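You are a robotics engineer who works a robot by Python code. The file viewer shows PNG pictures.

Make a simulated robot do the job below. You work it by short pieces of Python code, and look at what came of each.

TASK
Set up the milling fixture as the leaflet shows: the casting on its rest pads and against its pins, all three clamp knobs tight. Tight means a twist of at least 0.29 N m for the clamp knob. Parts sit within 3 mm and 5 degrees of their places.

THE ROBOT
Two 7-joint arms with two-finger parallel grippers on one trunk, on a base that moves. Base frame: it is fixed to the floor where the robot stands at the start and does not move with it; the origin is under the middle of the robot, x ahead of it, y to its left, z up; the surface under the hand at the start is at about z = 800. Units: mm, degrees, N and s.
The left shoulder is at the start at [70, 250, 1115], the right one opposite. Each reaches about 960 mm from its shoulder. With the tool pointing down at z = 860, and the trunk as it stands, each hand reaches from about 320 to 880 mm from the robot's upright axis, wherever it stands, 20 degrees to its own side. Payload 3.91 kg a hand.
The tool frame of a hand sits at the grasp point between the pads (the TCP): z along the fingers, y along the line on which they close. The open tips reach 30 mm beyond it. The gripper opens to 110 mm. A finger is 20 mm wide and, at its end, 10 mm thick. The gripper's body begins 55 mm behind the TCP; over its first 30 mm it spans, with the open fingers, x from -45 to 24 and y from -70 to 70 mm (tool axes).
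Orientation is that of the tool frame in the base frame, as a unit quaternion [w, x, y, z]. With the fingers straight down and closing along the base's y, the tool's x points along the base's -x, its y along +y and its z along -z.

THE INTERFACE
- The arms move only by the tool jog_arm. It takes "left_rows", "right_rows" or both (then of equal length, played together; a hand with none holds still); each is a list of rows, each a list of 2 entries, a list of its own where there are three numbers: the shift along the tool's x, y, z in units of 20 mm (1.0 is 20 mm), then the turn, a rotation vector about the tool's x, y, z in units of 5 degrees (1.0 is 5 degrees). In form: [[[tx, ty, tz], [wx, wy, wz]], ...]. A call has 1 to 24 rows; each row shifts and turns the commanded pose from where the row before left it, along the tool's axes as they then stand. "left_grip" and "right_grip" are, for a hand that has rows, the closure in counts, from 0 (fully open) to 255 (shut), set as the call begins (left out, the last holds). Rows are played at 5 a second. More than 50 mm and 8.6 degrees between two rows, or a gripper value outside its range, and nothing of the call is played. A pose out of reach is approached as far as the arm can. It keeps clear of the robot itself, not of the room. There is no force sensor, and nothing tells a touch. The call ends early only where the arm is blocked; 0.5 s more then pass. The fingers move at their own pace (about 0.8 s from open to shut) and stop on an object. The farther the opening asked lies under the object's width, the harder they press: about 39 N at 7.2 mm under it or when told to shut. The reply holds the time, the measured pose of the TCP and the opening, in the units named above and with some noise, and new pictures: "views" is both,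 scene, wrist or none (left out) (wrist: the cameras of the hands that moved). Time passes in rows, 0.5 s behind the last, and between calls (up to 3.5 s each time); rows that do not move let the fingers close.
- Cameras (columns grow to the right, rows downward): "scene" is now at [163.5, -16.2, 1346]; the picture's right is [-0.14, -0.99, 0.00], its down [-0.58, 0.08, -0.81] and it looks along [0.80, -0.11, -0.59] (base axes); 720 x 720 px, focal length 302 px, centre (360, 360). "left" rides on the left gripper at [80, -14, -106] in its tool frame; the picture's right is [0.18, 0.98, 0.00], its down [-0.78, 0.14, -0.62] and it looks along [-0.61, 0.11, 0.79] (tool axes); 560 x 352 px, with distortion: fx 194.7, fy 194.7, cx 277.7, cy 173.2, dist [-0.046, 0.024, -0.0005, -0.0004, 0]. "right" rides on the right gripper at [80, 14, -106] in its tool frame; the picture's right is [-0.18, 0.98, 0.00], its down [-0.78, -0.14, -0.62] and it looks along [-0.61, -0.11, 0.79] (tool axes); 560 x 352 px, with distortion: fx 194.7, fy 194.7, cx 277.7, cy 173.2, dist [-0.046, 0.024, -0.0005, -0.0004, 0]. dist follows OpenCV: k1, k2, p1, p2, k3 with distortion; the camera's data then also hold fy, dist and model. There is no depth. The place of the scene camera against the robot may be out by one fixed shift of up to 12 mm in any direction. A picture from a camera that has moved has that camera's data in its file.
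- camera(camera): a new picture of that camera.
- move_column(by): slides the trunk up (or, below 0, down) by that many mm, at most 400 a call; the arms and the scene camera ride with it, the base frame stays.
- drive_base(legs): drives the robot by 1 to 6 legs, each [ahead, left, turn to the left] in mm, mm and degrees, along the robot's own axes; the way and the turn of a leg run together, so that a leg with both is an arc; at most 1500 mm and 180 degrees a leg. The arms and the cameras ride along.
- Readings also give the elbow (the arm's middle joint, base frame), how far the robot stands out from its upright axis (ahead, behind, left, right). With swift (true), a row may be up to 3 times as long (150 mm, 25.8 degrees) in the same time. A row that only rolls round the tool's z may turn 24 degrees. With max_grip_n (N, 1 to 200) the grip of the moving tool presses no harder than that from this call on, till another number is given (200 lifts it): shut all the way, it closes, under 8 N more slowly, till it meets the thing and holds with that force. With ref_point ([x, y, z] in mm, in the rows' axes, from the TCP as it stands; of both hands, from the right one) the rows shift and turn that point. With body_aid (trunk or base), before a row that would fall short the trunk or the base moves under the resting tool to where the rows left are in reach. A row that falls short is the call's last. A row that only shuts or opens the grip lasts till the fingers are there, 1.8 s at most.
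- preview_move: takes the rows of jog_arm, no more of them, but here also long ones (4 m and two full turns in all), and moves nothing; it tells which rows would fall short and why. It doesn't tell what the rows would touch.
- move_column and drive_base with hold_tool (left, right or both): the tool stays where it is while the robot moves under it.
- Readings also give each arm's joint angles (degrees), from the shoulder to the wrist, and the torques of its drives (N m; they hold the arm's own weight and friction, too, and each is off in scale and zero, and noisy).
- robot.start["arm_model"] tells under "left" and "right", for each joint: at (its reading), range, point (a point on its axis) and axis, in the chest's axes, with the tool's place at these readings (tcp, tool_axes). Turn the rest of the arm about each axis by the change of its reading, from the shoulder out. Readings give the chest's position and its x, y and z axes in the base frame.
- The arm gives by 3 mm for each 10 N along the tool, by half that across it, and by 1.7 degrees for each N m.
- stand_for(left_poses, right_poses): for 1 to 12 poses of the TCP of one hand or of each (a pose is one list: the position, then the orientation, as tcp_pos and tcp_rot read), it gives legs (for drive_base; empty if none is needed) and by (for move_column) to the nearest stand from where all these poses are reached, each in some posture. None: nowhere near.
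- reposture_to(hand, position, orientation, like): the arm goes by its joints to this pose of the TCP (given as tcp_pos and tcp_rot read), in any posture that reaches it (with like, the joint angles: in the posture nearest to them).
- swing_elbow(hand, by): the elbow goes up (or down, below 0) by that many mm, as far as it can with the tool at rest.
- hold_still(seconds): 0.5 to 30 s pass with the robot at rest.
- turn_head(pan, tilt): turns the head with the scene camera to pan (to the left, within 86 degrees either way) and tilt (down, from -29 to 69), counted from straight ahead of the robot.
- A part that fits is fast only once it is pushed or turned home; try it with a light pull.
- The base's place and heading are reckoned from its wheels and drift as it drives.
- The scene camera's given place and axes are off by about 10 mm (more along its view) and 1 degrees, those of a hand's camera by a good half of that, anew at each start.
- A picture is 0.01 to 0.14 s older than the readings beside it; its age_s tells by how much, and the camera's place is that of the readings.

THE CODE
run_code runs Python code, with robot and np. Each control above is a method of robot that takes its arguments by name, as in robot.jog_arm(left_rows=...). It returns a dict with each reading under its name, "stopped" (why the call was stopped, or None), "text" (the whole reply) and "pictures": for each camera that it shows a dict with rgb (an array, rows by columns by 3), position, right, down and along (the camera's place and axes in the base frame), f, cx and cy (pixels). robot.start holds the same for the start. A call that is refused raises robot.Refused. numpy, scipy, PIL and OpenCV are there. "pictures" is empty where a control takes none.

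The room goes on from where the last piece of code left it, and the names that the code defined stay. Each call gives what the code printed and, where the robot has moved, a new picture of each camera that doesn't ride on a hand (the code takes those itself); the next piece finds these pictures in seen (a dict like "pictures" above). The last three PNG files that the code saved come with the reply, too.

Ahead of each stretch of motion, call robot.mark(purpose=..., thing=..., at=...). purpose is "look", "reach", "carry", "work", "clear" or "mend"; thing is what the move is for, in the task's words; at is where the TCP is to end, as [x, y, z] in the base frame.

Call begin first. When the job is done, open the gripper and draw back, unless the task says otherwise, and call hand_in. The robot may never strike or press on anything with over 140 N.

Request:
begin()

```text
The code runs in /workdir/runs/start0.
t: 0.0
left_tcp_pos: [466.9, 179.3, 1168.5]
left_tcp_rot: [-0.001, -0.001, 1.0, 0.0]
left_opening: 110.2
left_joint angles: [103.6, 41.1, -66.8, 111.2, -67.1, 115.2, -102.6]
left_joint torques: [29.66, -0.77, 6.97, -2.58, 0.06, 0.02, 0.08]
left_elbow: [373.6, 498.0, 1194.7]
right_tcp_pos: [523.3, -325.4, 1112.7]
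right_tcp_rot: [0.0, -0.001, 1.0, 0.001]
right_opening: 110.0
right_joint angles: [95.1, 57.3, -66.9, 106.5, 101.2, -115.2, 52.3]
right_joint torques: [17.56, -2.91, 7.59, -2.5, -0.14, -0.19, -0.2]
right_elbow: [299.0, -578.6, 1146.8]
trunk travel left (down, up): [-550.0, 390.0]
robot x, y, heading: [3.3, -1.1, -0.2]
stands out: [580.0, 290.0, 578.0, 659.0]
chest position: [3.7, -0.7, 1113.8]
chest axes: [[1.0, 0.0, -0.0037], [0.0, 1.0, 0.0005], [0.0037, -0.0005, 1.0]]
head pan, tilt: [-8.1, 35.7]
at 0 s; pictures: scene
```

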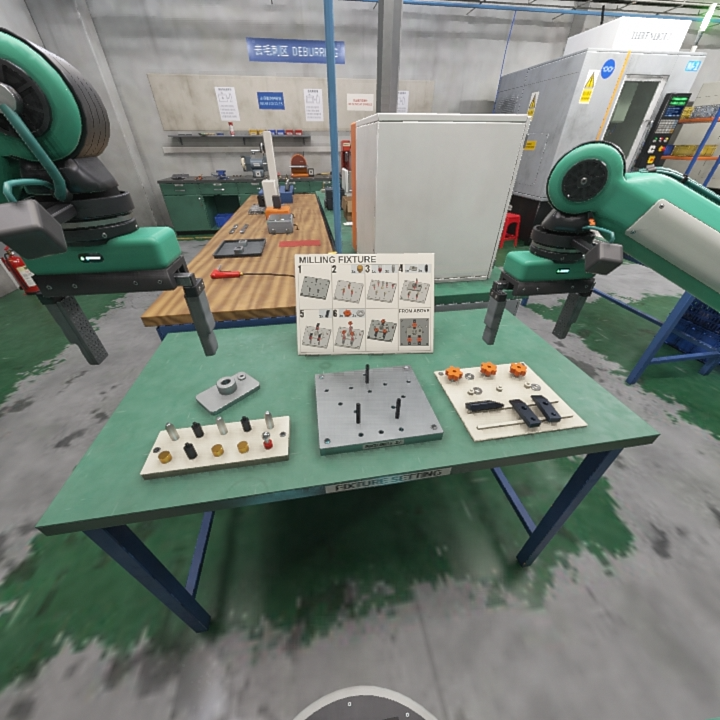

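```python
from PIL import Image
import cv2
print(robot.start.keys())
print(robot.start['arm_model'])
s=robot.camera(camera='scene')
print(s['text'])
p=s['pictures']['scene']
print({k:v for k,v in p.items() if k!='rgb'})
def crop(p,box,scale,name):
    im=Image.fromarray(p['rgb']).crop(box)
    im=im.resize((int(im.width*scale),int(im.height*scale)),Image.LANCZOS); im.save(name)
crop(p,(285,245,445,365),7,'a.png')
l=robot.camera(camera='left')['pictures']['left']; r=robot.camera(camera='right')['pictures']['right']
print({k:v for k,v in l.items() if k!='rgb'})
crop(l,(0,0,560,352),2,'l.png');crop(r,(0,0,560,352),2,'r.png')
```

```text
dict_keys(['stopped', 'text', 't', 'left_tcp_pos', 'left_tcp_rot', 'left_opening', 'left_joint angles', 'left_joint torques', 'left_elbow', 'right_tcp_pos', 'right_tcp_rot', 'right_opening', 'right_joint angles', 'right_joint torques', 'right_elbow', 'trunk travel left (down, up)', 'robot x, y, heading', 'stands out', 'chest position', 'chest axes', 'head pan, tilt', 'pictures', 'arm_model'])
{'left': {'at': [103.57, 41.11, -66.77, 111.21, -67.08, 115.16, -102.61], 'range': [[-66.0, 170.0], [-23.0, 147.0], [-147.0, 147.0], [2.0, 144.0], [-164.0, 164.0], [-115.0, 115.0], [-172.0, 172.0]], 'point': [[65.9, 174.9, 0.5], [65.9, 250.5, 0.5], [153.7, 329.4, 22.0], [368.5, 499.7, 82.7], [408.7, 402.4, 140.4], [457.7, 180.2, 247.7], [458.1, 180.2, 192.7]], 'axis': [[0.0, -1.0, 0.0005], [-0.2382, 0.0005, 0.9712], [-0.7317, -0.6576, -0.1792], [0.4708, -0.2976, -0.8306], [-0.1948, 0.8831, -0.4268], [0.9759, 0.2182, 0.006], [-0.0063, 0.0005, 1.0]], 'slides': [False, False, False, False, False, False, False], 'tcp': [458.9, 180.1, 57.7], 'tool_axes': [[-1.0, 0.0001, -0.0063], [0.0001, 1.0, -0.0005], [0.0063, -0.0005, -1.0]]}, 'right': {'at': [95.13, 57.28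, -66.88, 106.55, 101.18, -115.22, 52.33], 'range': [[-66.0, 170.0], [-23.0, 147.0], [-147.0, 147.0], [2.0, 144.0], [-164.0, 164.0], [-115.0, 115.0], [-172.0, 172.0]], 'point': [[65.9, -173.9, 0.7], [65.9, -249.5, 0.7], [130.5, -350.4, 6.8], [295.8, -576.1, 30.2], [375.5, -504.5, 84.6], [513.9, -324.3, 192.6], [514.3, -324.4, 137.6]], 'axis': [[0.0, -1.0, 0.0005], [0.093, -0.0005, -0.9957], [0.5381, -0.8413, 0.0507], [-0.4145, -0.2118, 0.885], [0.5502, 0.7163, 0.4292], [0.7915, -0.6112, 0.0053], [0.0063, -0.0005, -1.0]], 'slides': [False, False, False, False, False, False, False], 'tcp': [515.1, -324.4, 2.6], 'tool_axes': [[-1.0, 0.0001, -0.0063], [0.0001, 1.0, -0.0005], [0.0063, -0.0005, -1.0]]}}
taken
{'position': array([ 163.5,  -16.2, 1346. ]), 'right': array([-0.1415, -0.9899,  0.    ]), 'down': array([-0.5806,  0.083 , -0.8099]), 'along': array([ 0.8018, -0.1147, -0.5865]), 'f': 301.8, 'cx': 360.0, 'cy': 360.0, 'age_s': 0.045}
{'position': array([ 387. ,  163.9, 1275.3]), 'right': array([-0.1783,  0.984 ,  0.0012]), 'down': array([0.7769, 0.14  , 0.6139]), 'along': array([ 0.6039,  0.1103, -0.7893]), 'f': 194.7, 'cx': 277.7, 'cy': 173.2, 'fy': 194.7, 'dist': array([-0.046 ,  0.024 , -0.0005, -0.0004,  0.    ]), 'model': 'radial', 'age_s': 0.036}
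at 0 s; pictures: a.png, l.png, r.png
```

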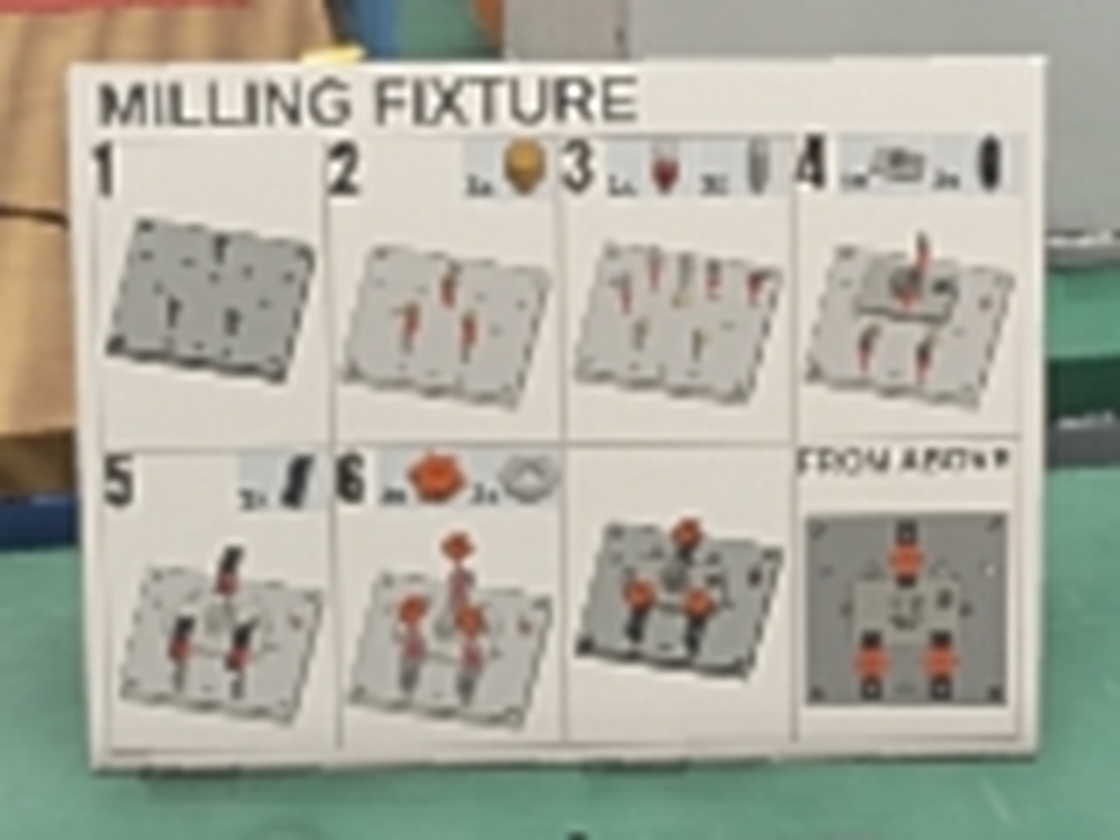

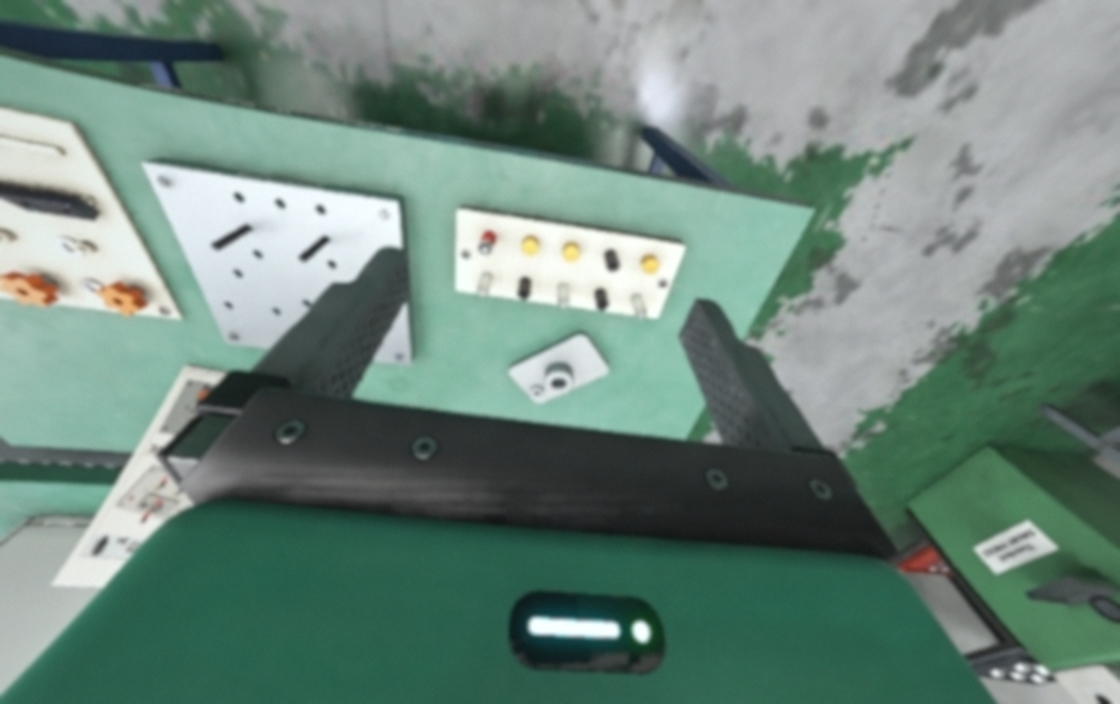

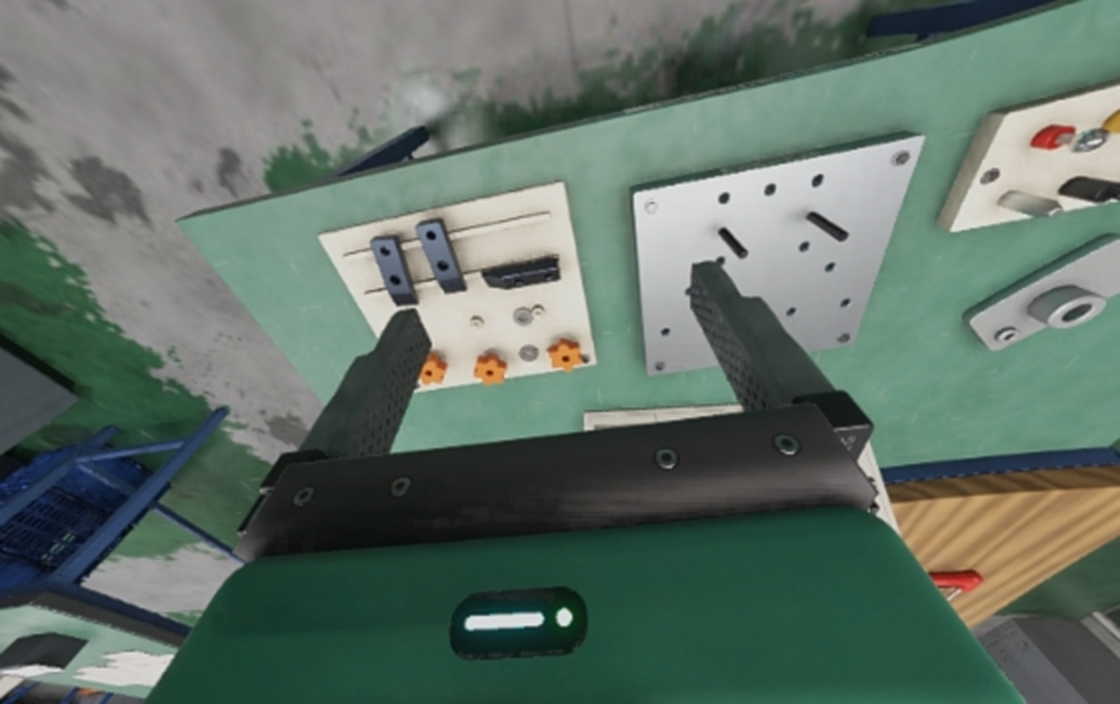

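```python
def avg(cam,n=6):
    ps=[robot.camera(camera=cam)['pictures'][cam] for i in range(n)]
    p=dict(ps[-1]); p['rgb']=np.clip(np.mean([q['rgb'].astype(float) for q in ps],0)+.5,0,255).astype(np.uint8)
    return p
S0=avg('scene'); R0=avg('right'); L0=avg('left')
crop(S0,(130,355,310,490),6,'a.png')
crop(S0,(300,350,460,470),7,'b.png')
crop(S0,(425,350,595,450),7,'c.png')
```

```text
at 0 s; pictures: a.png, b.png, c.png
```

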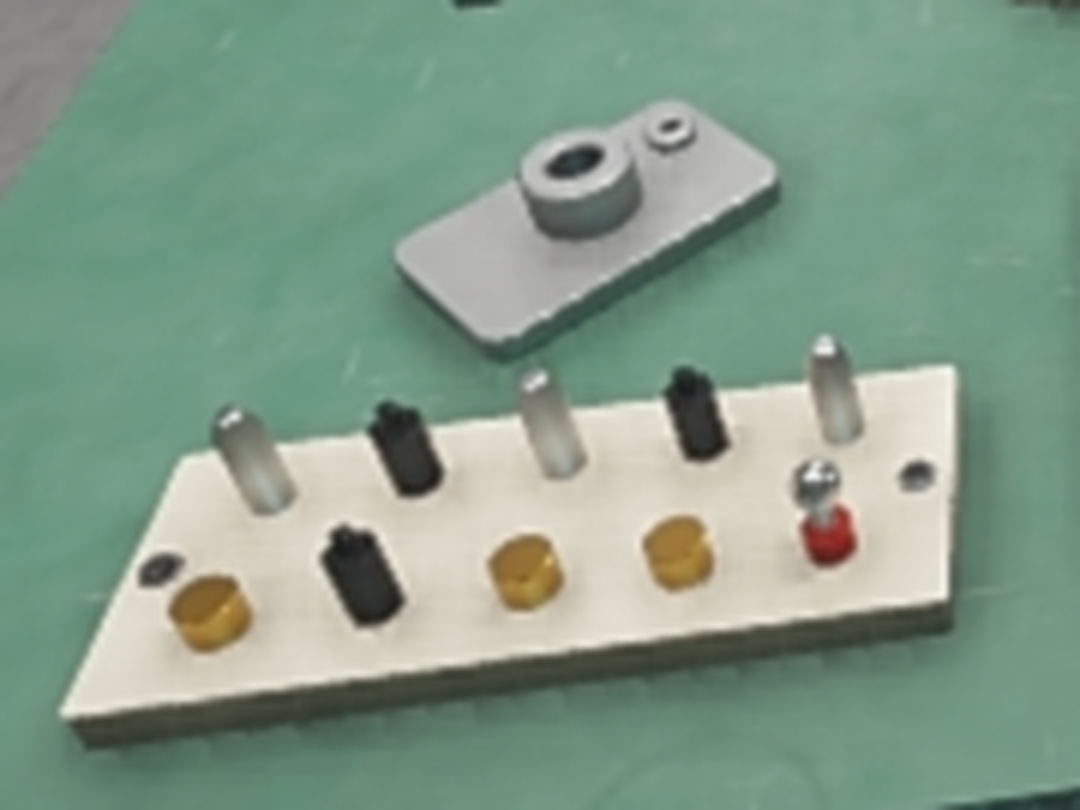

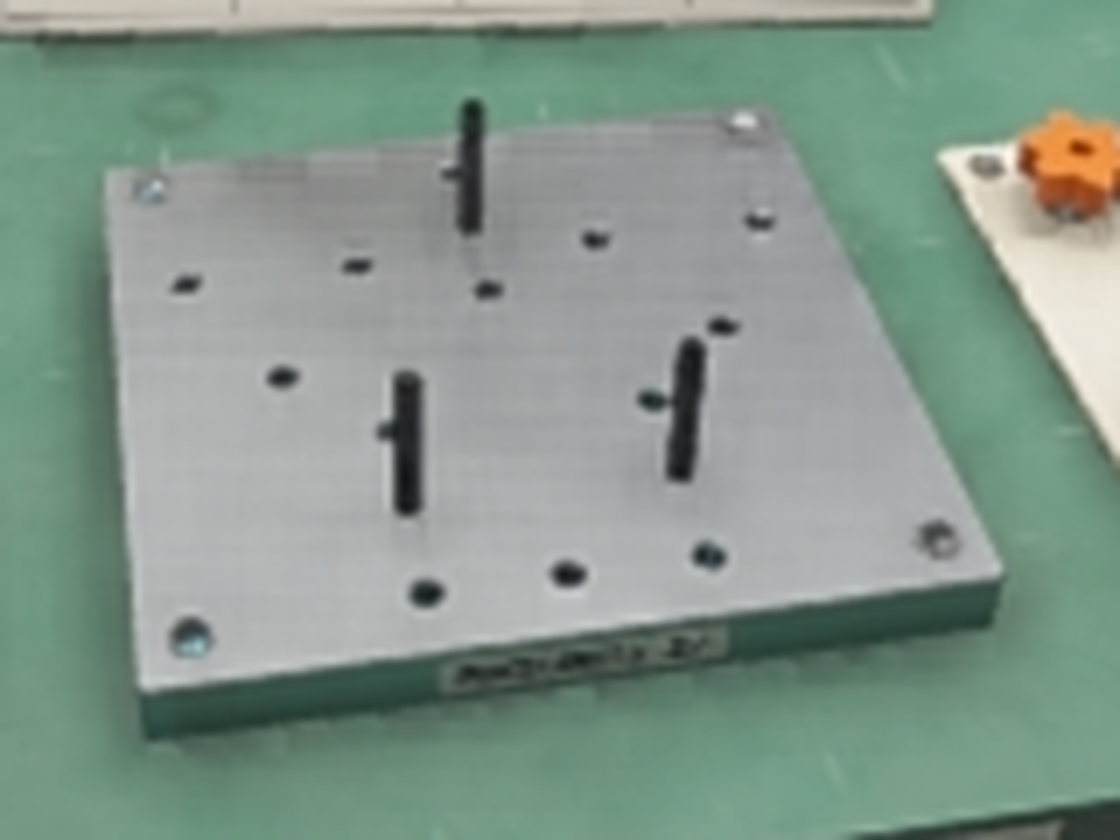

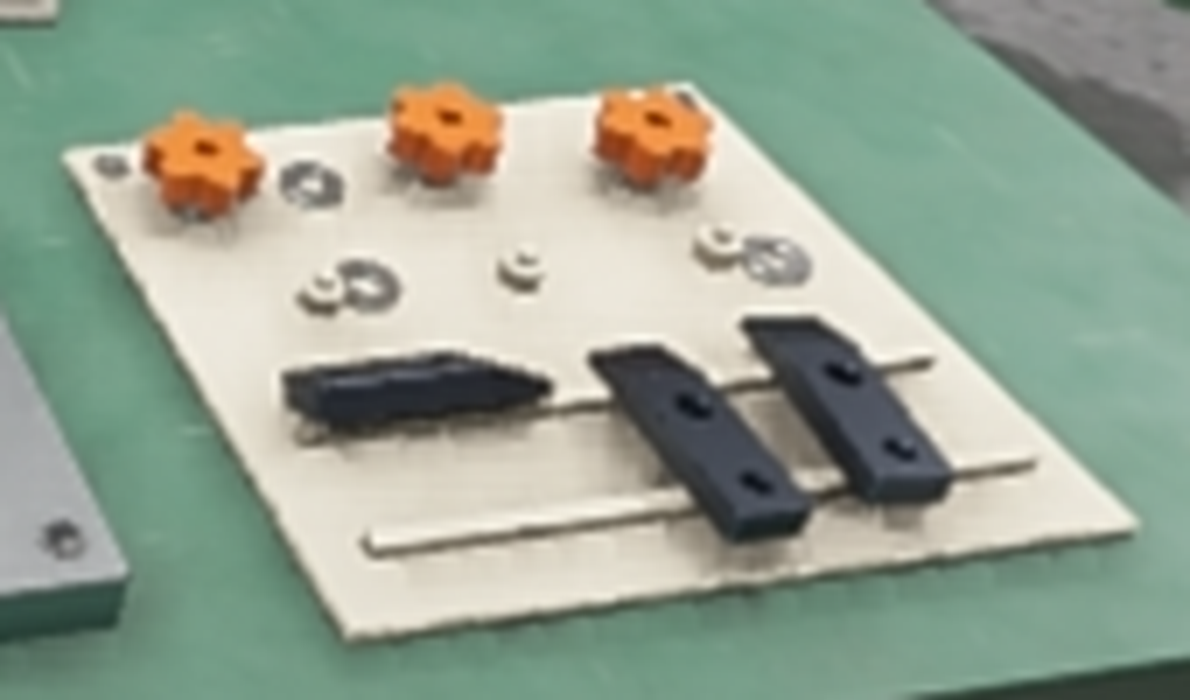

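```python
from scipy.spatial.transform import Rotation as Rot
np.set_printoptions(precision=1,suppress=True,linewidth=160)
def ray(p,u,v):
    if 'dist' in p:
        K=np.array([[p['f'],0,p['cx']],[0,p['fy'],p['cy']],[0,0,1]])
        x,y=cv2.undistortPoints(np.array([[[u,v]]],float),K,np.array(p['dist'],float))[0,0]
    else: x=(u-p['cx'])/p['f']; y=(v-p['cy'])/p['f']
    d=np.array(p['along'])+x*np.array(p['right'])+y*np.array(p['down'])
    return np.array(p['position'],float),d/np.linalg.norm(d)
def onz(p,u,v,z):
    o,d=ray(p,u,v); return o+d*(z-o[2])/d[2]
def proj(p,X):
    X=np.atleast_2d(X)-np.array(p['position'])
    c=np.stack([X@p['right'],X@p['down'],X@p['along']],1)
    x=c[:,0]/c[:,2]; y=c[:,1]/c[:,2]
    if 'dist' in p:
        k1,k2,p1,p2,k3=p['dist']; r2=x*x+y*y; f=1+k1*r2+k2*r2*r2
        x,y=x*f+2*p1*x*y+p2*(r2+2*x*x), y*f+p1*(r2+2*y*y)+2*p2*x*y
    return np.stack([p['cx']+p['f']*x,p['cy']+p['f']*y],1)
def tri(obs):
    A=np.zeros((3,3));b=np.zeros(3)
    for p,u,v in obs:
        o,d=ray(p,u,v); M=np.eye(3)-np.outer(d,d); A+=M;b+=M@o
    X=np.linalg.solve(A,b)
    return X,[np.linalg.norm((np.eye(3)-np.outer(ray(*ob)[1],ray(*ob)[1]))@(X-ray(*ob)[0])).round(1) for ob in obs]
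def cp(x,y,box,s): return (box[0]+x/s-0.5, box[1]+y/s-0.5)
B=(300,350)
for n,a,b,c in [('NL',(190,636),(901,158),(385,213)),('NR',(937,540),(651,206),(165,181)),('FL',(150,190),(843,337),(399,356)),('FR',(743,122),(659,366),(234,336))]:
    print(n,tri([(S0,*cp(*a,B,7)),(R0,b[0]/2-.5,b[1]/2-.5),(L0,c[0]/2-.5,c[1]/2-.5)]), tri([(R0,b[0]/2-.5,b[1]/2-.5),(L0,c[0]/2-.5,c[1]/2-.5)]))
for n,uv in dict(tNL=(38,527),tNR=(659,435),tFL=(167,333),tFR=(531,310),lBL=(298,354),lBR=(433,352)).items(): print(n,onz(S0,*uv,800))
print('leaf top', tri([(S0,295,254),(L0,27,291)]))
crop(R0,(150,80,310,205),7,'a.png')
crop(R0,(305,55,470,195),7,'b.png')
crop(R0,(450,35,560,185),7,'c.png')
```

```text
NL (array([578.4,  -6.1, 830.8]), [np.float64(8.4), np.float64(3.1), np.float64(8.5)]) (array([576.8,  -5.8, 823.7]), [np.float64(4.1), np.float64(4.1)])
NR (array([ 581.3, -240.1,  835.1]), [np.float64(6.9), np.float64(2.4), np.float64(7.2)]) (array([ 580.2, -241.8,  828.6]), [np.float64(3.5), np.float64(3.5)])
FL (array([792.7,  -2.9, 830.8]), [np.float64(8.9), np.float64(3.5), np.float64(6.3)]) (array([792.4,  -3.2, 824.6]), [np.float64(1.9), np.float64(1.9)])
FR (array([ 794.4, -236. ,  835.9]), [np.float64(9.9), np.float64(3.8), np.float64(7.4)]) (array([ 794.6, -238.2,  828.5]), [np.float64(2.4), np.float64(2.4)])
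tNL [496.7 504.9 800. ]
tNR [ 522.1 -761.1  800. ]
tFL [1166.4  526.5  800. ]
tFR [1150.7 -848.3  800. ]
lBL [969.9  67.1 800. ]
lBR [ 920.1 -360.5  800. ]
leaf top (array([ 574.3,   11.6, 1220.5]), [np.float64(5.5), np.float64(5.5)])
at 0 s; pictures: a.png, b.png, c.png
```

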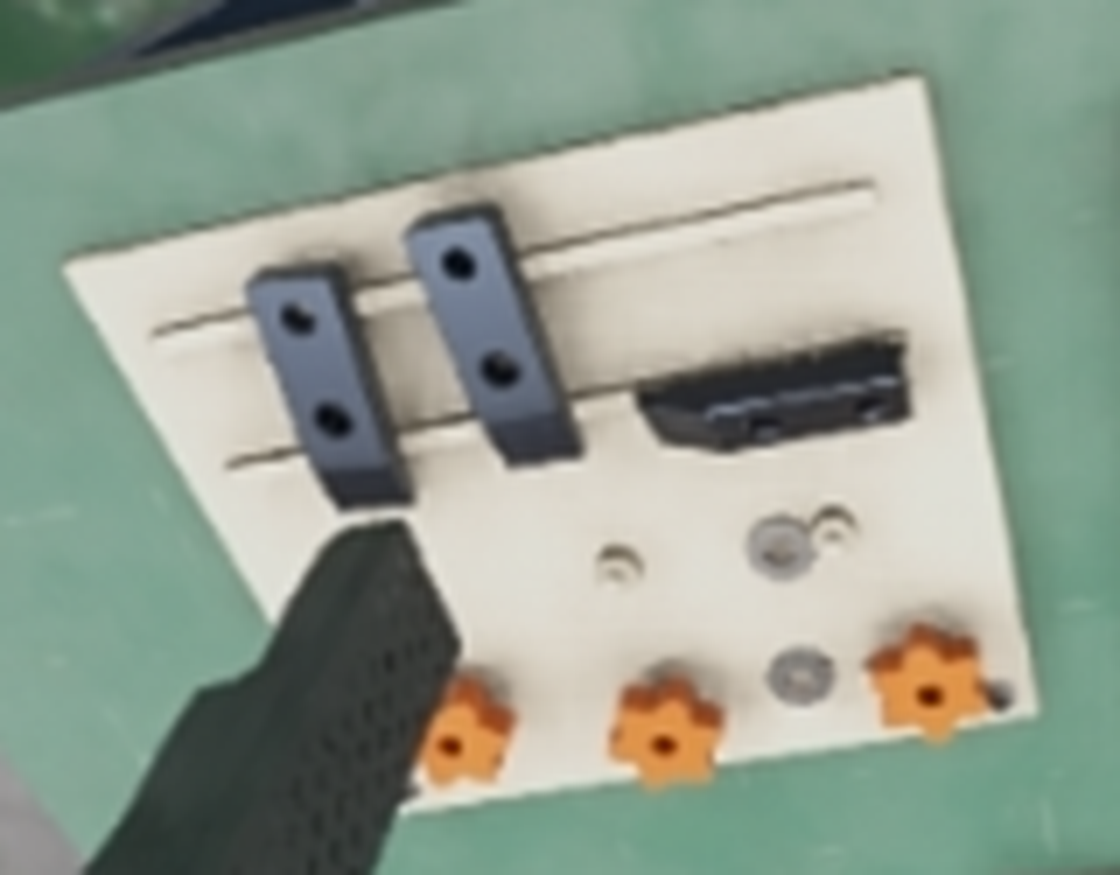

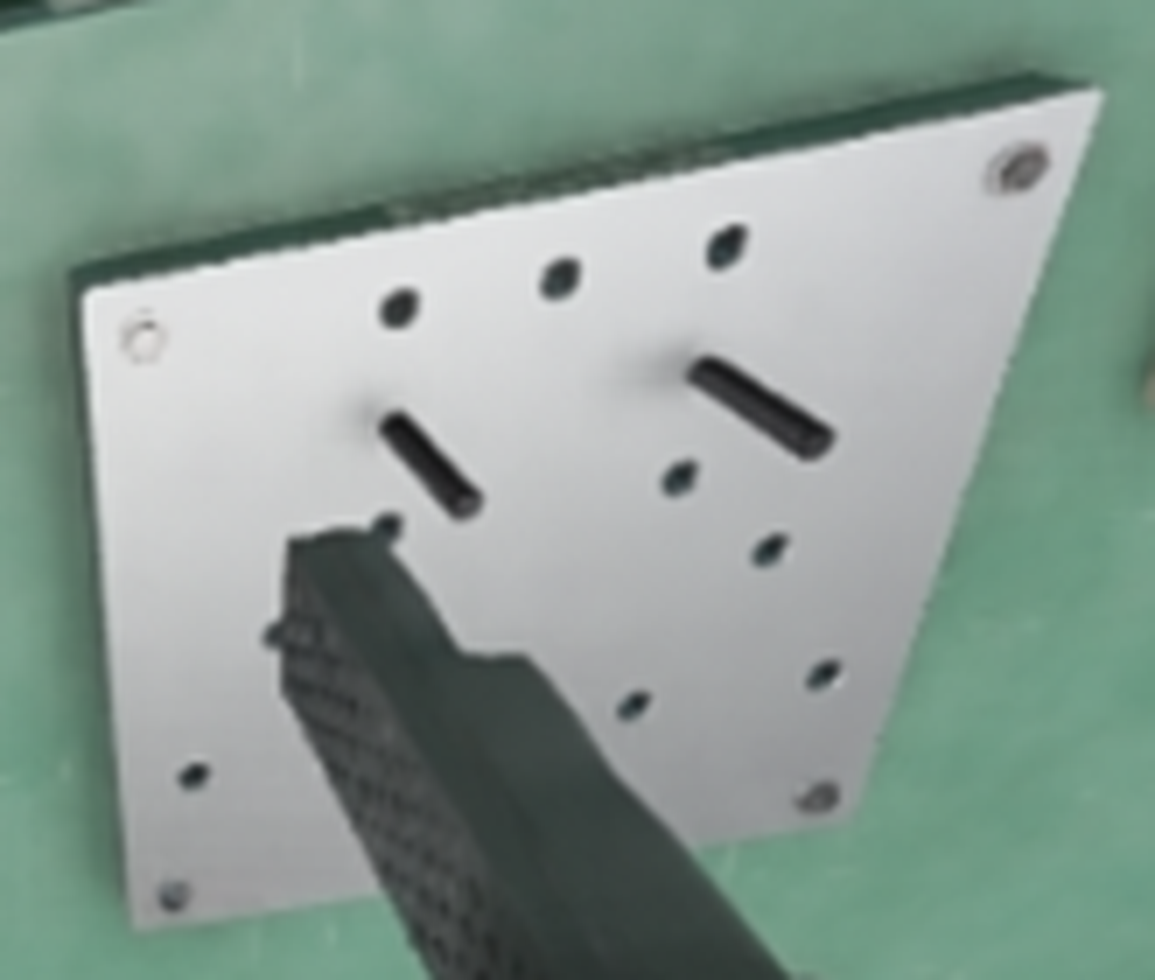

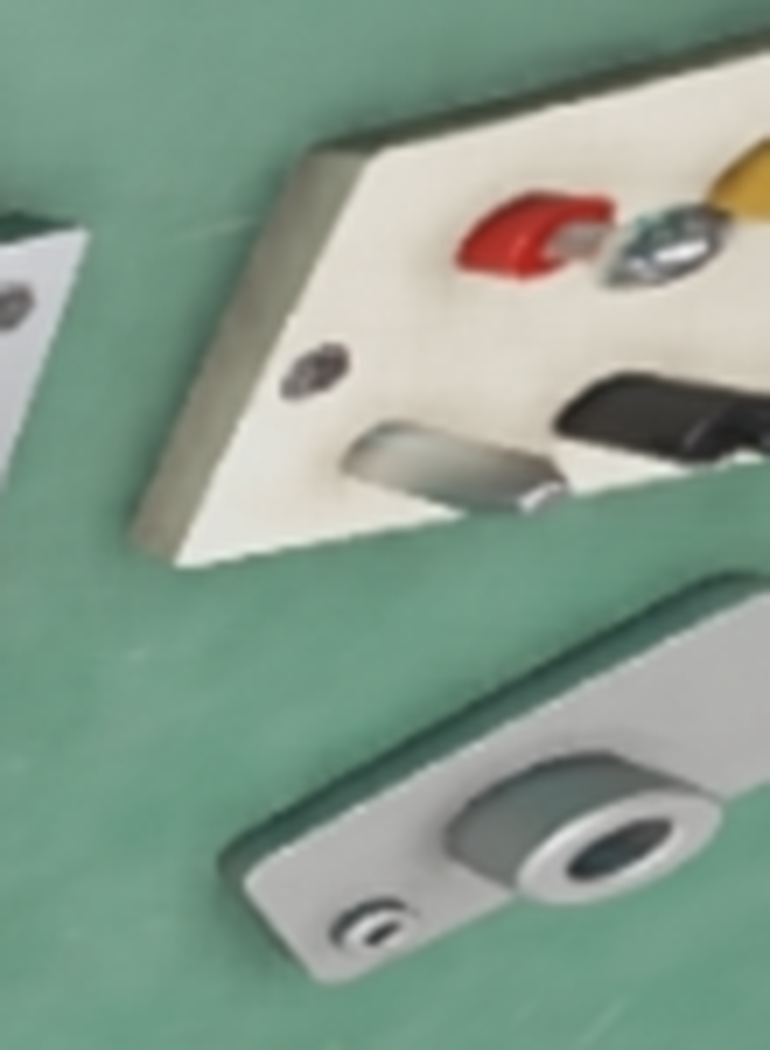

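```python
from scipy.optimize import least_squares
AM=robot.start['arm_model']
def fk(hand,q,full=False):
    m=AM[hand]; R=np.eye(3); t=np.zeros(3); pts=[]
    for i in range(7):
        a=np.array(m['axis'][i]); a=a/np.linalg.norm(a); p=np.array(m['point'][i])
        pts.append(R@p+t)
        Ri=Rot.from_rotvec(a*np.radians(q[i]-m['at'][i])).as_matrix()
        t=R@(p-Ri@p)+t; R=R@Ri
    P=R@np.array(m['tcp'])+t; A=R@np.array(m['tool_axes']).T
    return (P,A,np.array(pts)) if full else (P,A)
def Rdown(yaw=0):
    return Rot.from_euler('z',yaw,degrees=True).as_matrix()@np.diag([-1.,1,-1])
def q2R(q): return Rot.from_quat([q[1],q[2],q[3],q[0]]).as_matrix()
def R2q(R):
    q=Rot.from_matrix(R).as_quat(); return [q[3],q[0],q[1],q[2]]
def ik(hand,P,R,q0,chest):
    rg=np.array(AM[hand]['range']); q0=np.clip(q0,rg[:,0]+.1,rg[:,1]-.1)
    def f(q):
        p,A=fk(hand,q)
        return np.r_[p+chest-P, 300*Rot.from_matrix(A@R.T).as_rotvec(), 0.02*(q-q0)]
    r=least_squares(f,q0,bounds=(rg[:,0],rg[:,1]))
    return r.x,np.linalg.norm(r.fun[:6])
def S(x,y,box,s,z): return onz(S0,*cp(x,y,box,s),z)
# rough: scene camera reads the plate top as ~ 840
for n,a in dict(NL=(190,636),NR=(937,540),FL=(150,190),FR=(743,122)).items(): print(n,S(*a,B,7,826),S(*a,B,7,840))
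for n,a in dict(pad1=(210,625),heel1=(375,605),pad2=(527,585),pad3=(680,565),ball=(828,545),pin1=(272,495),heel2=(418,477),pin2=(563,460),heel3=(706,443),pin3=(842,425),cast=(580,210)).items(): print(n,S(*a,(130,355),6,835))
for n,a in dict(k1=(203,160),k2=(445,130),k3=(653,130),w1=(312,185),w2=(365,285),w3=(775,260),c1=(410,395),c2=(715,435),c3=(860,405)).items(): print(n,S(*a,(425,350),7,835))
for base in [(130,-100),(160,-100)]:
    ch=np.array([base[0],base[1],1114.])
    print(base)
    for P,yaw in [((600,370,850),0),((600,130,850),0),((800,210,850),-30),((795,-120,870),0),((750,-225,870),0),((600,-160,870),0),((600,-160,950),0)]:
        print('L',P,*ik('left',np.array(P),Rdown(yaw),np.array(AM['left']['at']),ch))
    for P,yaw in [((620,-500,850),0),((680,-370,850),-90),((790,-540,850),0),((770,-120,910),0),((630,-80,910),0),((630,-80,980),0),((770,-120,910),180),((770,-120,910),-90),((770,-120,910),90)]:
        print('R',P,yaw,*ik('right',np.array(P),Rdown(yaw),np.array(AM['right']['at']),ch))
```

```text
NL [593.2  -5.3 826. ] [581.6  -5.6 840. ]
NR [ 597.8 -245.2  826. ] [ 586.1 -239.   840. ]
FL [812.8  -1.3 826. ] [795.3  -1.7 840. ]
FR [ 822.7 -241.8  826. ] [ 805.  -235.7  840. ]
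pad1 [585.9 316.2 835. ]
heel1 [586.4 264.4 835. ]
pad2 [587.6 215.9 835. ]
pad3 [588.8 166.  835. ]
ball [590.2 116.7 835. ]
pin1 [640.6 314.8 835. ]
heel2 [641.8 265.8 835. ]
pin2 [642.6 215.9 835. ]
heel3 [643.5 165.8 835. ]
pin3 [645.4 117.3 835. ]
cast [783.6 239.  835. ]
k1 [ 768.9 -360.9  835. ]
k2 [ 773.7 -463.7  835. ]
k3 [ 762.  -545.6  835. ]
w1 [ 748.2 -396.3  835. ]
w2 [ 690.9 -390.5  835. ]
w3 [ 682.6 -545.9  835. ]
c1 [ 635.6 -380.3  835. ]
c2 [ 603.5 -472.2  835. ]
c3 [ 609.5 -529.1  835. ]
(130, -100)
L (600, 370, 850) [  77.7   80.9  -88.1  111.7  -95.6   81.4 -148.8] 0.008338922331763046
L (600, 130, 850) [  75.5   54.2  -85.5  121.6 -100.8   88.4 -112.8] 0.006042932242497318
L (800, 210, 850) [  88.1   44.1  -98.4   81.6  -90.1   80.3 -172. ] 3.1183968121954626
L (795, -120, 870) [  83.7    8.5  -88.6   68.4  -95.8   88.3 -120.1] 0.008538669610460254
L (750, -225, 870) [  84.1   -2.9  -89.9   64.9  -95.4   88.  -112.1] 0.009692226415462172
L (600, -160, 870) [ 80.4  11.4 -88.2 102.7 -99.   92.  -89. ] 0.004756620732256138
L (600, -160, 950) [ 87.4  11.1 -83.7 103.2 -91.   96.3 -88.1] 0.0038642064131020554
R (620, -500, 850) 0 [ 72.1  72.7 -81.  113.5  82.1 -84.8  40.8] 0.005288752715225693
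R (680, -370, 850) -90 [ 68.9  52.1 -74.3 107.1  77.6 -92.7 142.9] 0.010593355016925295
R (790, -540, 850) 0 [ 75.8  54.  -79.   76.8  82.1 -87.7  22.2] 0.005882748334138729
R (770, -120, 910) 0 [ 82.3  15.7 -80.8  79.4  81.6 -95.6  62.7] 0.005219252724949009
R (630, -80, 910) 0 [ 79.5  16.4 -80.5 103.   81.7 -98.5  85.2] 0.005050633676378707
R (630, -80, 980) 0 [  86.3   15.9  -77.7  102.5   89.1 -101.7   86.1] 0.0047092490319517125
R (770, -120, 910) 180 [  43.7  -23.     1.2   80.3  -21.2 -115.   172. ] 107.1081931624066
R (770, -120, 910) -90 [ 79.4  15.1 -76.5  79.4  78.1 -98.6 152.2] 0.009966748613150452
R (770, -120, 910) 90 [ 83.9  15.9 -83.2  79.4  83.5 -93.9 -27.1] 0.011530433745411224
(160, -100)
L (600, 370, 850) [  78.1   84.8  -89.5  116.5  -96.    80.5 -147.9] 0.008966100464856252
L (600, 130, 850) [  74.8   56.2  -85.7  126.7 -101.5   88.5 -109.6] 0.006628684059509149
L (800, 210, 850) [  79.8   47.8  -86.1   88.   -96.6   86.2 -169.8] 0.008419496874961543
L (795, -120, 870) [  83.2   10.9  -88.3   75.8  -96.4   88.9 -115.1] 0.00659121551876328
L (750, -225, 870) [  83.6   -1.1  -89.7   71.9  -96.    88.5 -107. ] 0.007615202654170649
L (600, -160, 870) [ 79.7  11.4 -88.2 107.3 -99.5  92.7 -84.5] 0.005150790966480907
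L (600, -160, 950) [ 87.1  11.  -83.5 107.8 -90.7  96.5 -83.5] 0.00420097017383329
R (620, -500, 850) 0 [ 72.1  76.3 -82.1 118.6  81.9 -83.8  42.4] 0.005926194477696433
R (680, -370, 850) -90 [ 68.   54.8 -74.4 112.7  77.7 -92.4 145.9] 0.011240392080714546
R (790, -540, 850) 0 [ 74.7  58.1 -78.9  83.8  82.4 -87.4  25.1] 0.004867515888377026
R (770, -120, 910) 0 [ 81.5  17.6 -80.5  86.   81.6 -96.3  67.3] 0.004404019851095096
R (630, -80, 910) 0 [ 78.8  16.7 -80.5 107.9  81.9 -99.1  89.7] 0.005584300096742302
R (630, -80, 980) 0 [  86.1   16.2  -77.6  107.4   90.  -101.8   90.8] 0.005242416937277553
R (770, -120, 910) 180 [  37.5  -23.    -2.3   88.5  -21.5 -115.   172. ] 118.29554415801906
R (770, -120, 910) -90 [ 78.3  17.  -75.9  86.   78.1 -99.7 156.7] 0.010559557259321508
R (770, -120, 910) 90 [ 83.3  17.9 -83.   86.   83.5 -94.5 -22.5] 0.00991482162684192
at 0 s; pictures: none, as the robot has not moved
```

```python
robot.mark(purpose='reach',thing='milling fixture',at=[617,79,1168])
r=robot.drive_base(legs=[[150,-100,0]])
print(r['text'])
ST=r
S1=avg('scene',8)
crop(S1,(0,0,720,720),1.5,'a.png')
```

```text
t: 2.1
left_tcp_pos: [615.6, 79.6, 1169.2]
left_tcp_rot: [-0.001, -0.001, 1.0, 0.001]
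left_opening: 110.2
left_joint angles: [103.6, 41.1, -66.8, 111.2, -67.0, 115.2, -102.6]
left_joint torques: [29.73, -0.6, 7.02, -2.42, -0.08, -0.02, 0.05]
left_elbow: [516.9, 395.4, 1198.9]
right_tcp_pos: [670.7, -425.5, 1112.6]
right_tcp_rot: [0.0, -0.002, 1.0, 0.001]
right_opening: 110.0
right_joint angles: [95.1, 57.3, -66.9, 106.5, 101.2, -115.2, 52.3]
right_joint torques: [17.6, -2.79, 7.67, -2.3, -0.27, -0.2, -0.21]
right_elbow: [451.2, -677.9, 1143.8]
trunk travel left (down, up): [-550.0, 390.0]
robot x, y, heading: [144.1, -102.5, 0.4]
stands out: [580.0, 290.0, 579.0, 659.0]
chest position: [152.2, -101.6, 1114.7]
chest axes: [[1.0, 0.0023, -0.0033], [-0.0023, 1.0, 0.0003], [0.0033, -0.0003, 1.0]]
head pan, tilt: [-8.1, 35.7]
at 2 s; pictures: scene, a.png
```

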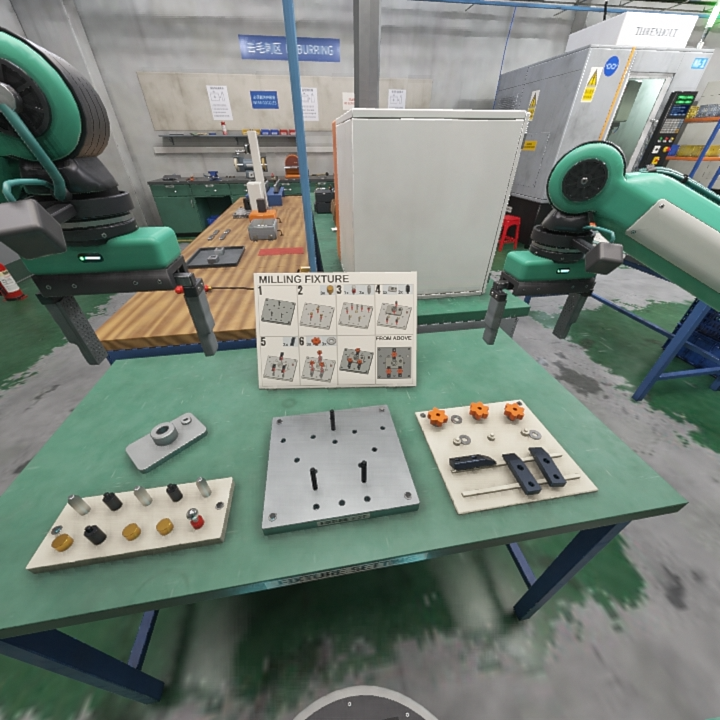

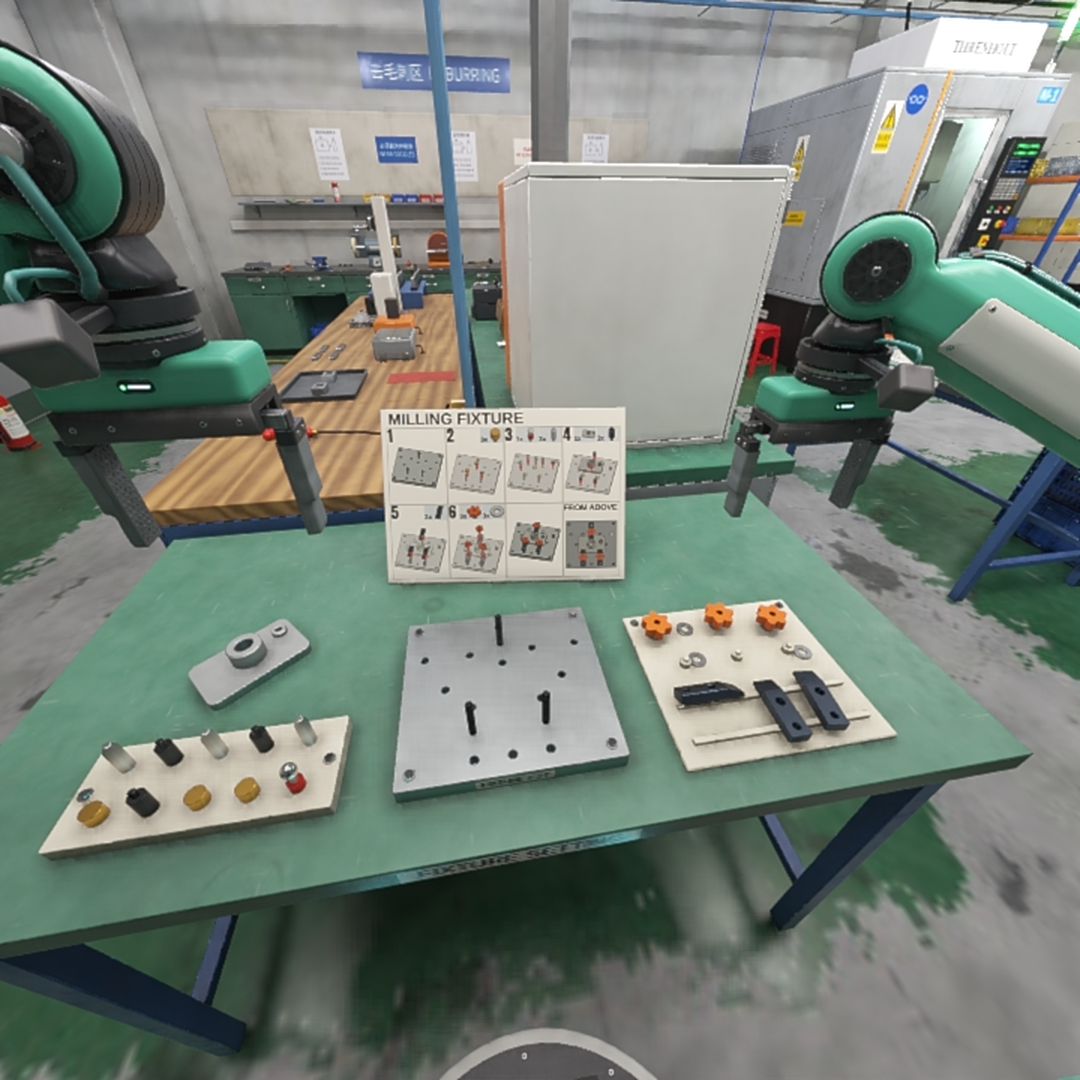

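```python
R1=avg('right');L1=avg('left')
crop(S1,(252,282,340,338),13,'a.png')
crop(S1,(334,282,422,338),13,'b.png')
crop(S1,(334,332,422,388),13,'c.png')
print({k:v for k,v in S1.items() if k!='rgb'})
```

```text
{'position': array([ 310.6, -116.2, 1346.1]), 'right': array([-0.1, -1. ,  0. ]), 'down': array([-0.6,  0.1, -0.8]), 'along': array([ 0.8, -0.1, -0.6]), 'f': 301.8, 'cx': 360.0, 'cy': 360.0, 'age_s': 0.049}
at 2 s; pictures: a.png, b.png, c.png
```

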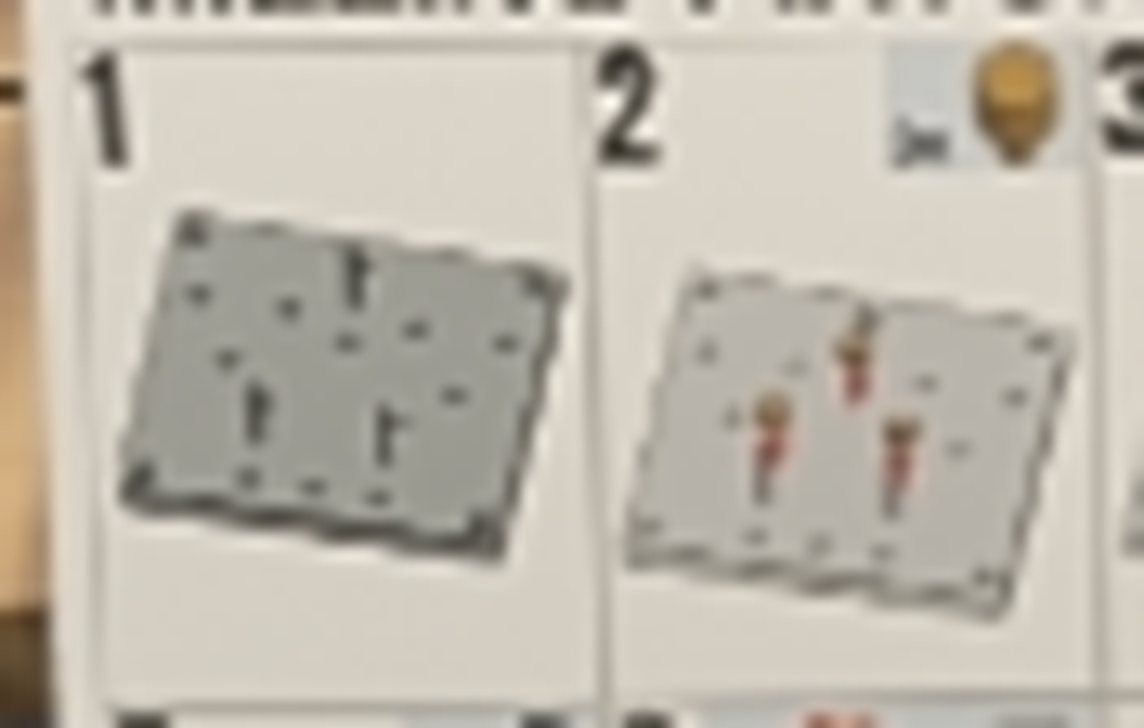

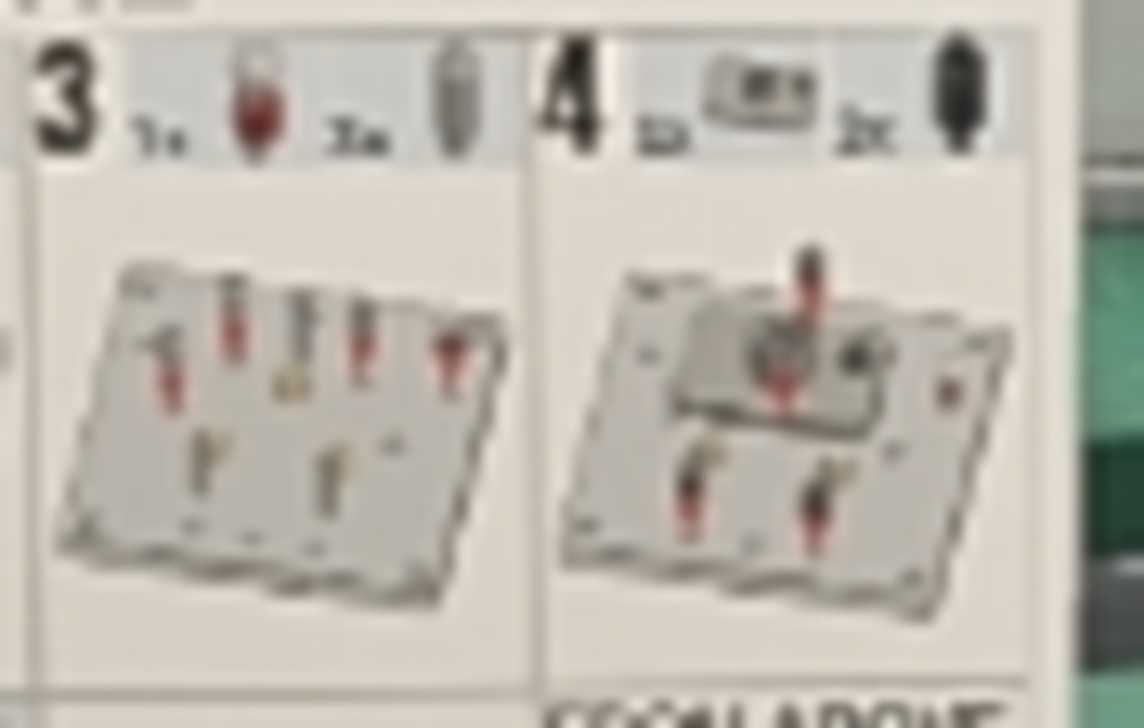

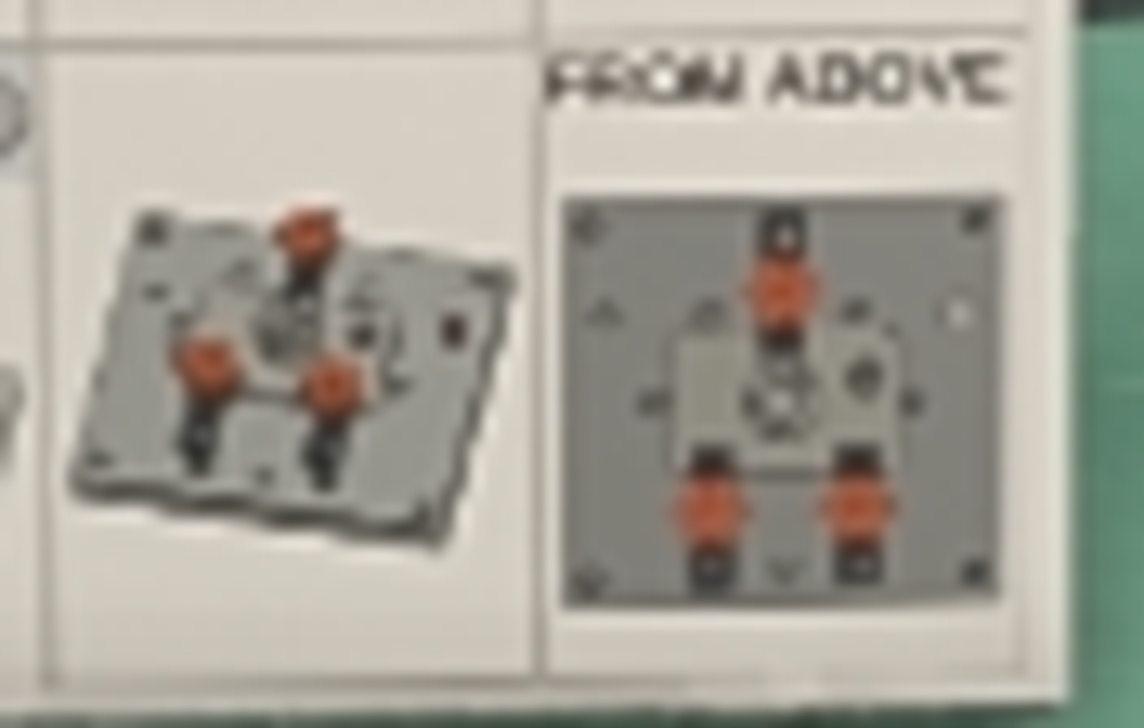

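```python
crop(S1,(252,332,340,388),13,'a.png')
crop(S1,(255,395,425,540),7,'b.png')
both=np.vstack([L1['rgb'],R1['rgb']])
Image.fromarray(both).resize((1120,1408),Image.LANCZOS).save('c.png')
np.set_printoptions(precision=3)
for p in (L1,R1): print({k:v for k,v in p.items() if k!='rgb'})
r=robot.camera(camera='left'); print(r.keys())
```

```text
{'position': array([ 534.6,   65.5, 1276.9]), 'right': array([-0.18 ,  0.984,  0.001]), 'down': array([0.776, 0.142, 0.614]), 'along': array([ 0.604,  0.111, -0.789]), 'f': 194.7, 'cx': 277.7, 'cy': 173.2, 'fy': 194.7, 'dist': array([-0.046,  0.024, -0.001, -0.   ,  0.   ]), 'model': 'radial', 'age_s': 0.041}
{'position': array([ 591.5, -410.9, 1219.2]), 'right': array([ 0.175,  0.985, -0.   ]), 'down': array([ 0.777, -0.138,  0.614]), 'along': array([ 0.605, -0.108, -0.789]), 'f': 194.7, 'cx': 277.7, 'cy': 173.2, 'fy': 194.7, 'dist': array([-0.046,  0.024, -0.001, -0.   ,  0.   ]), 'model': 'radial', 'age_s': 0.026}
dict_keys(['stopped', 'text', 'taken', 'pictures'])
at 2 s; pictures: a.png, b.png, c.png
```

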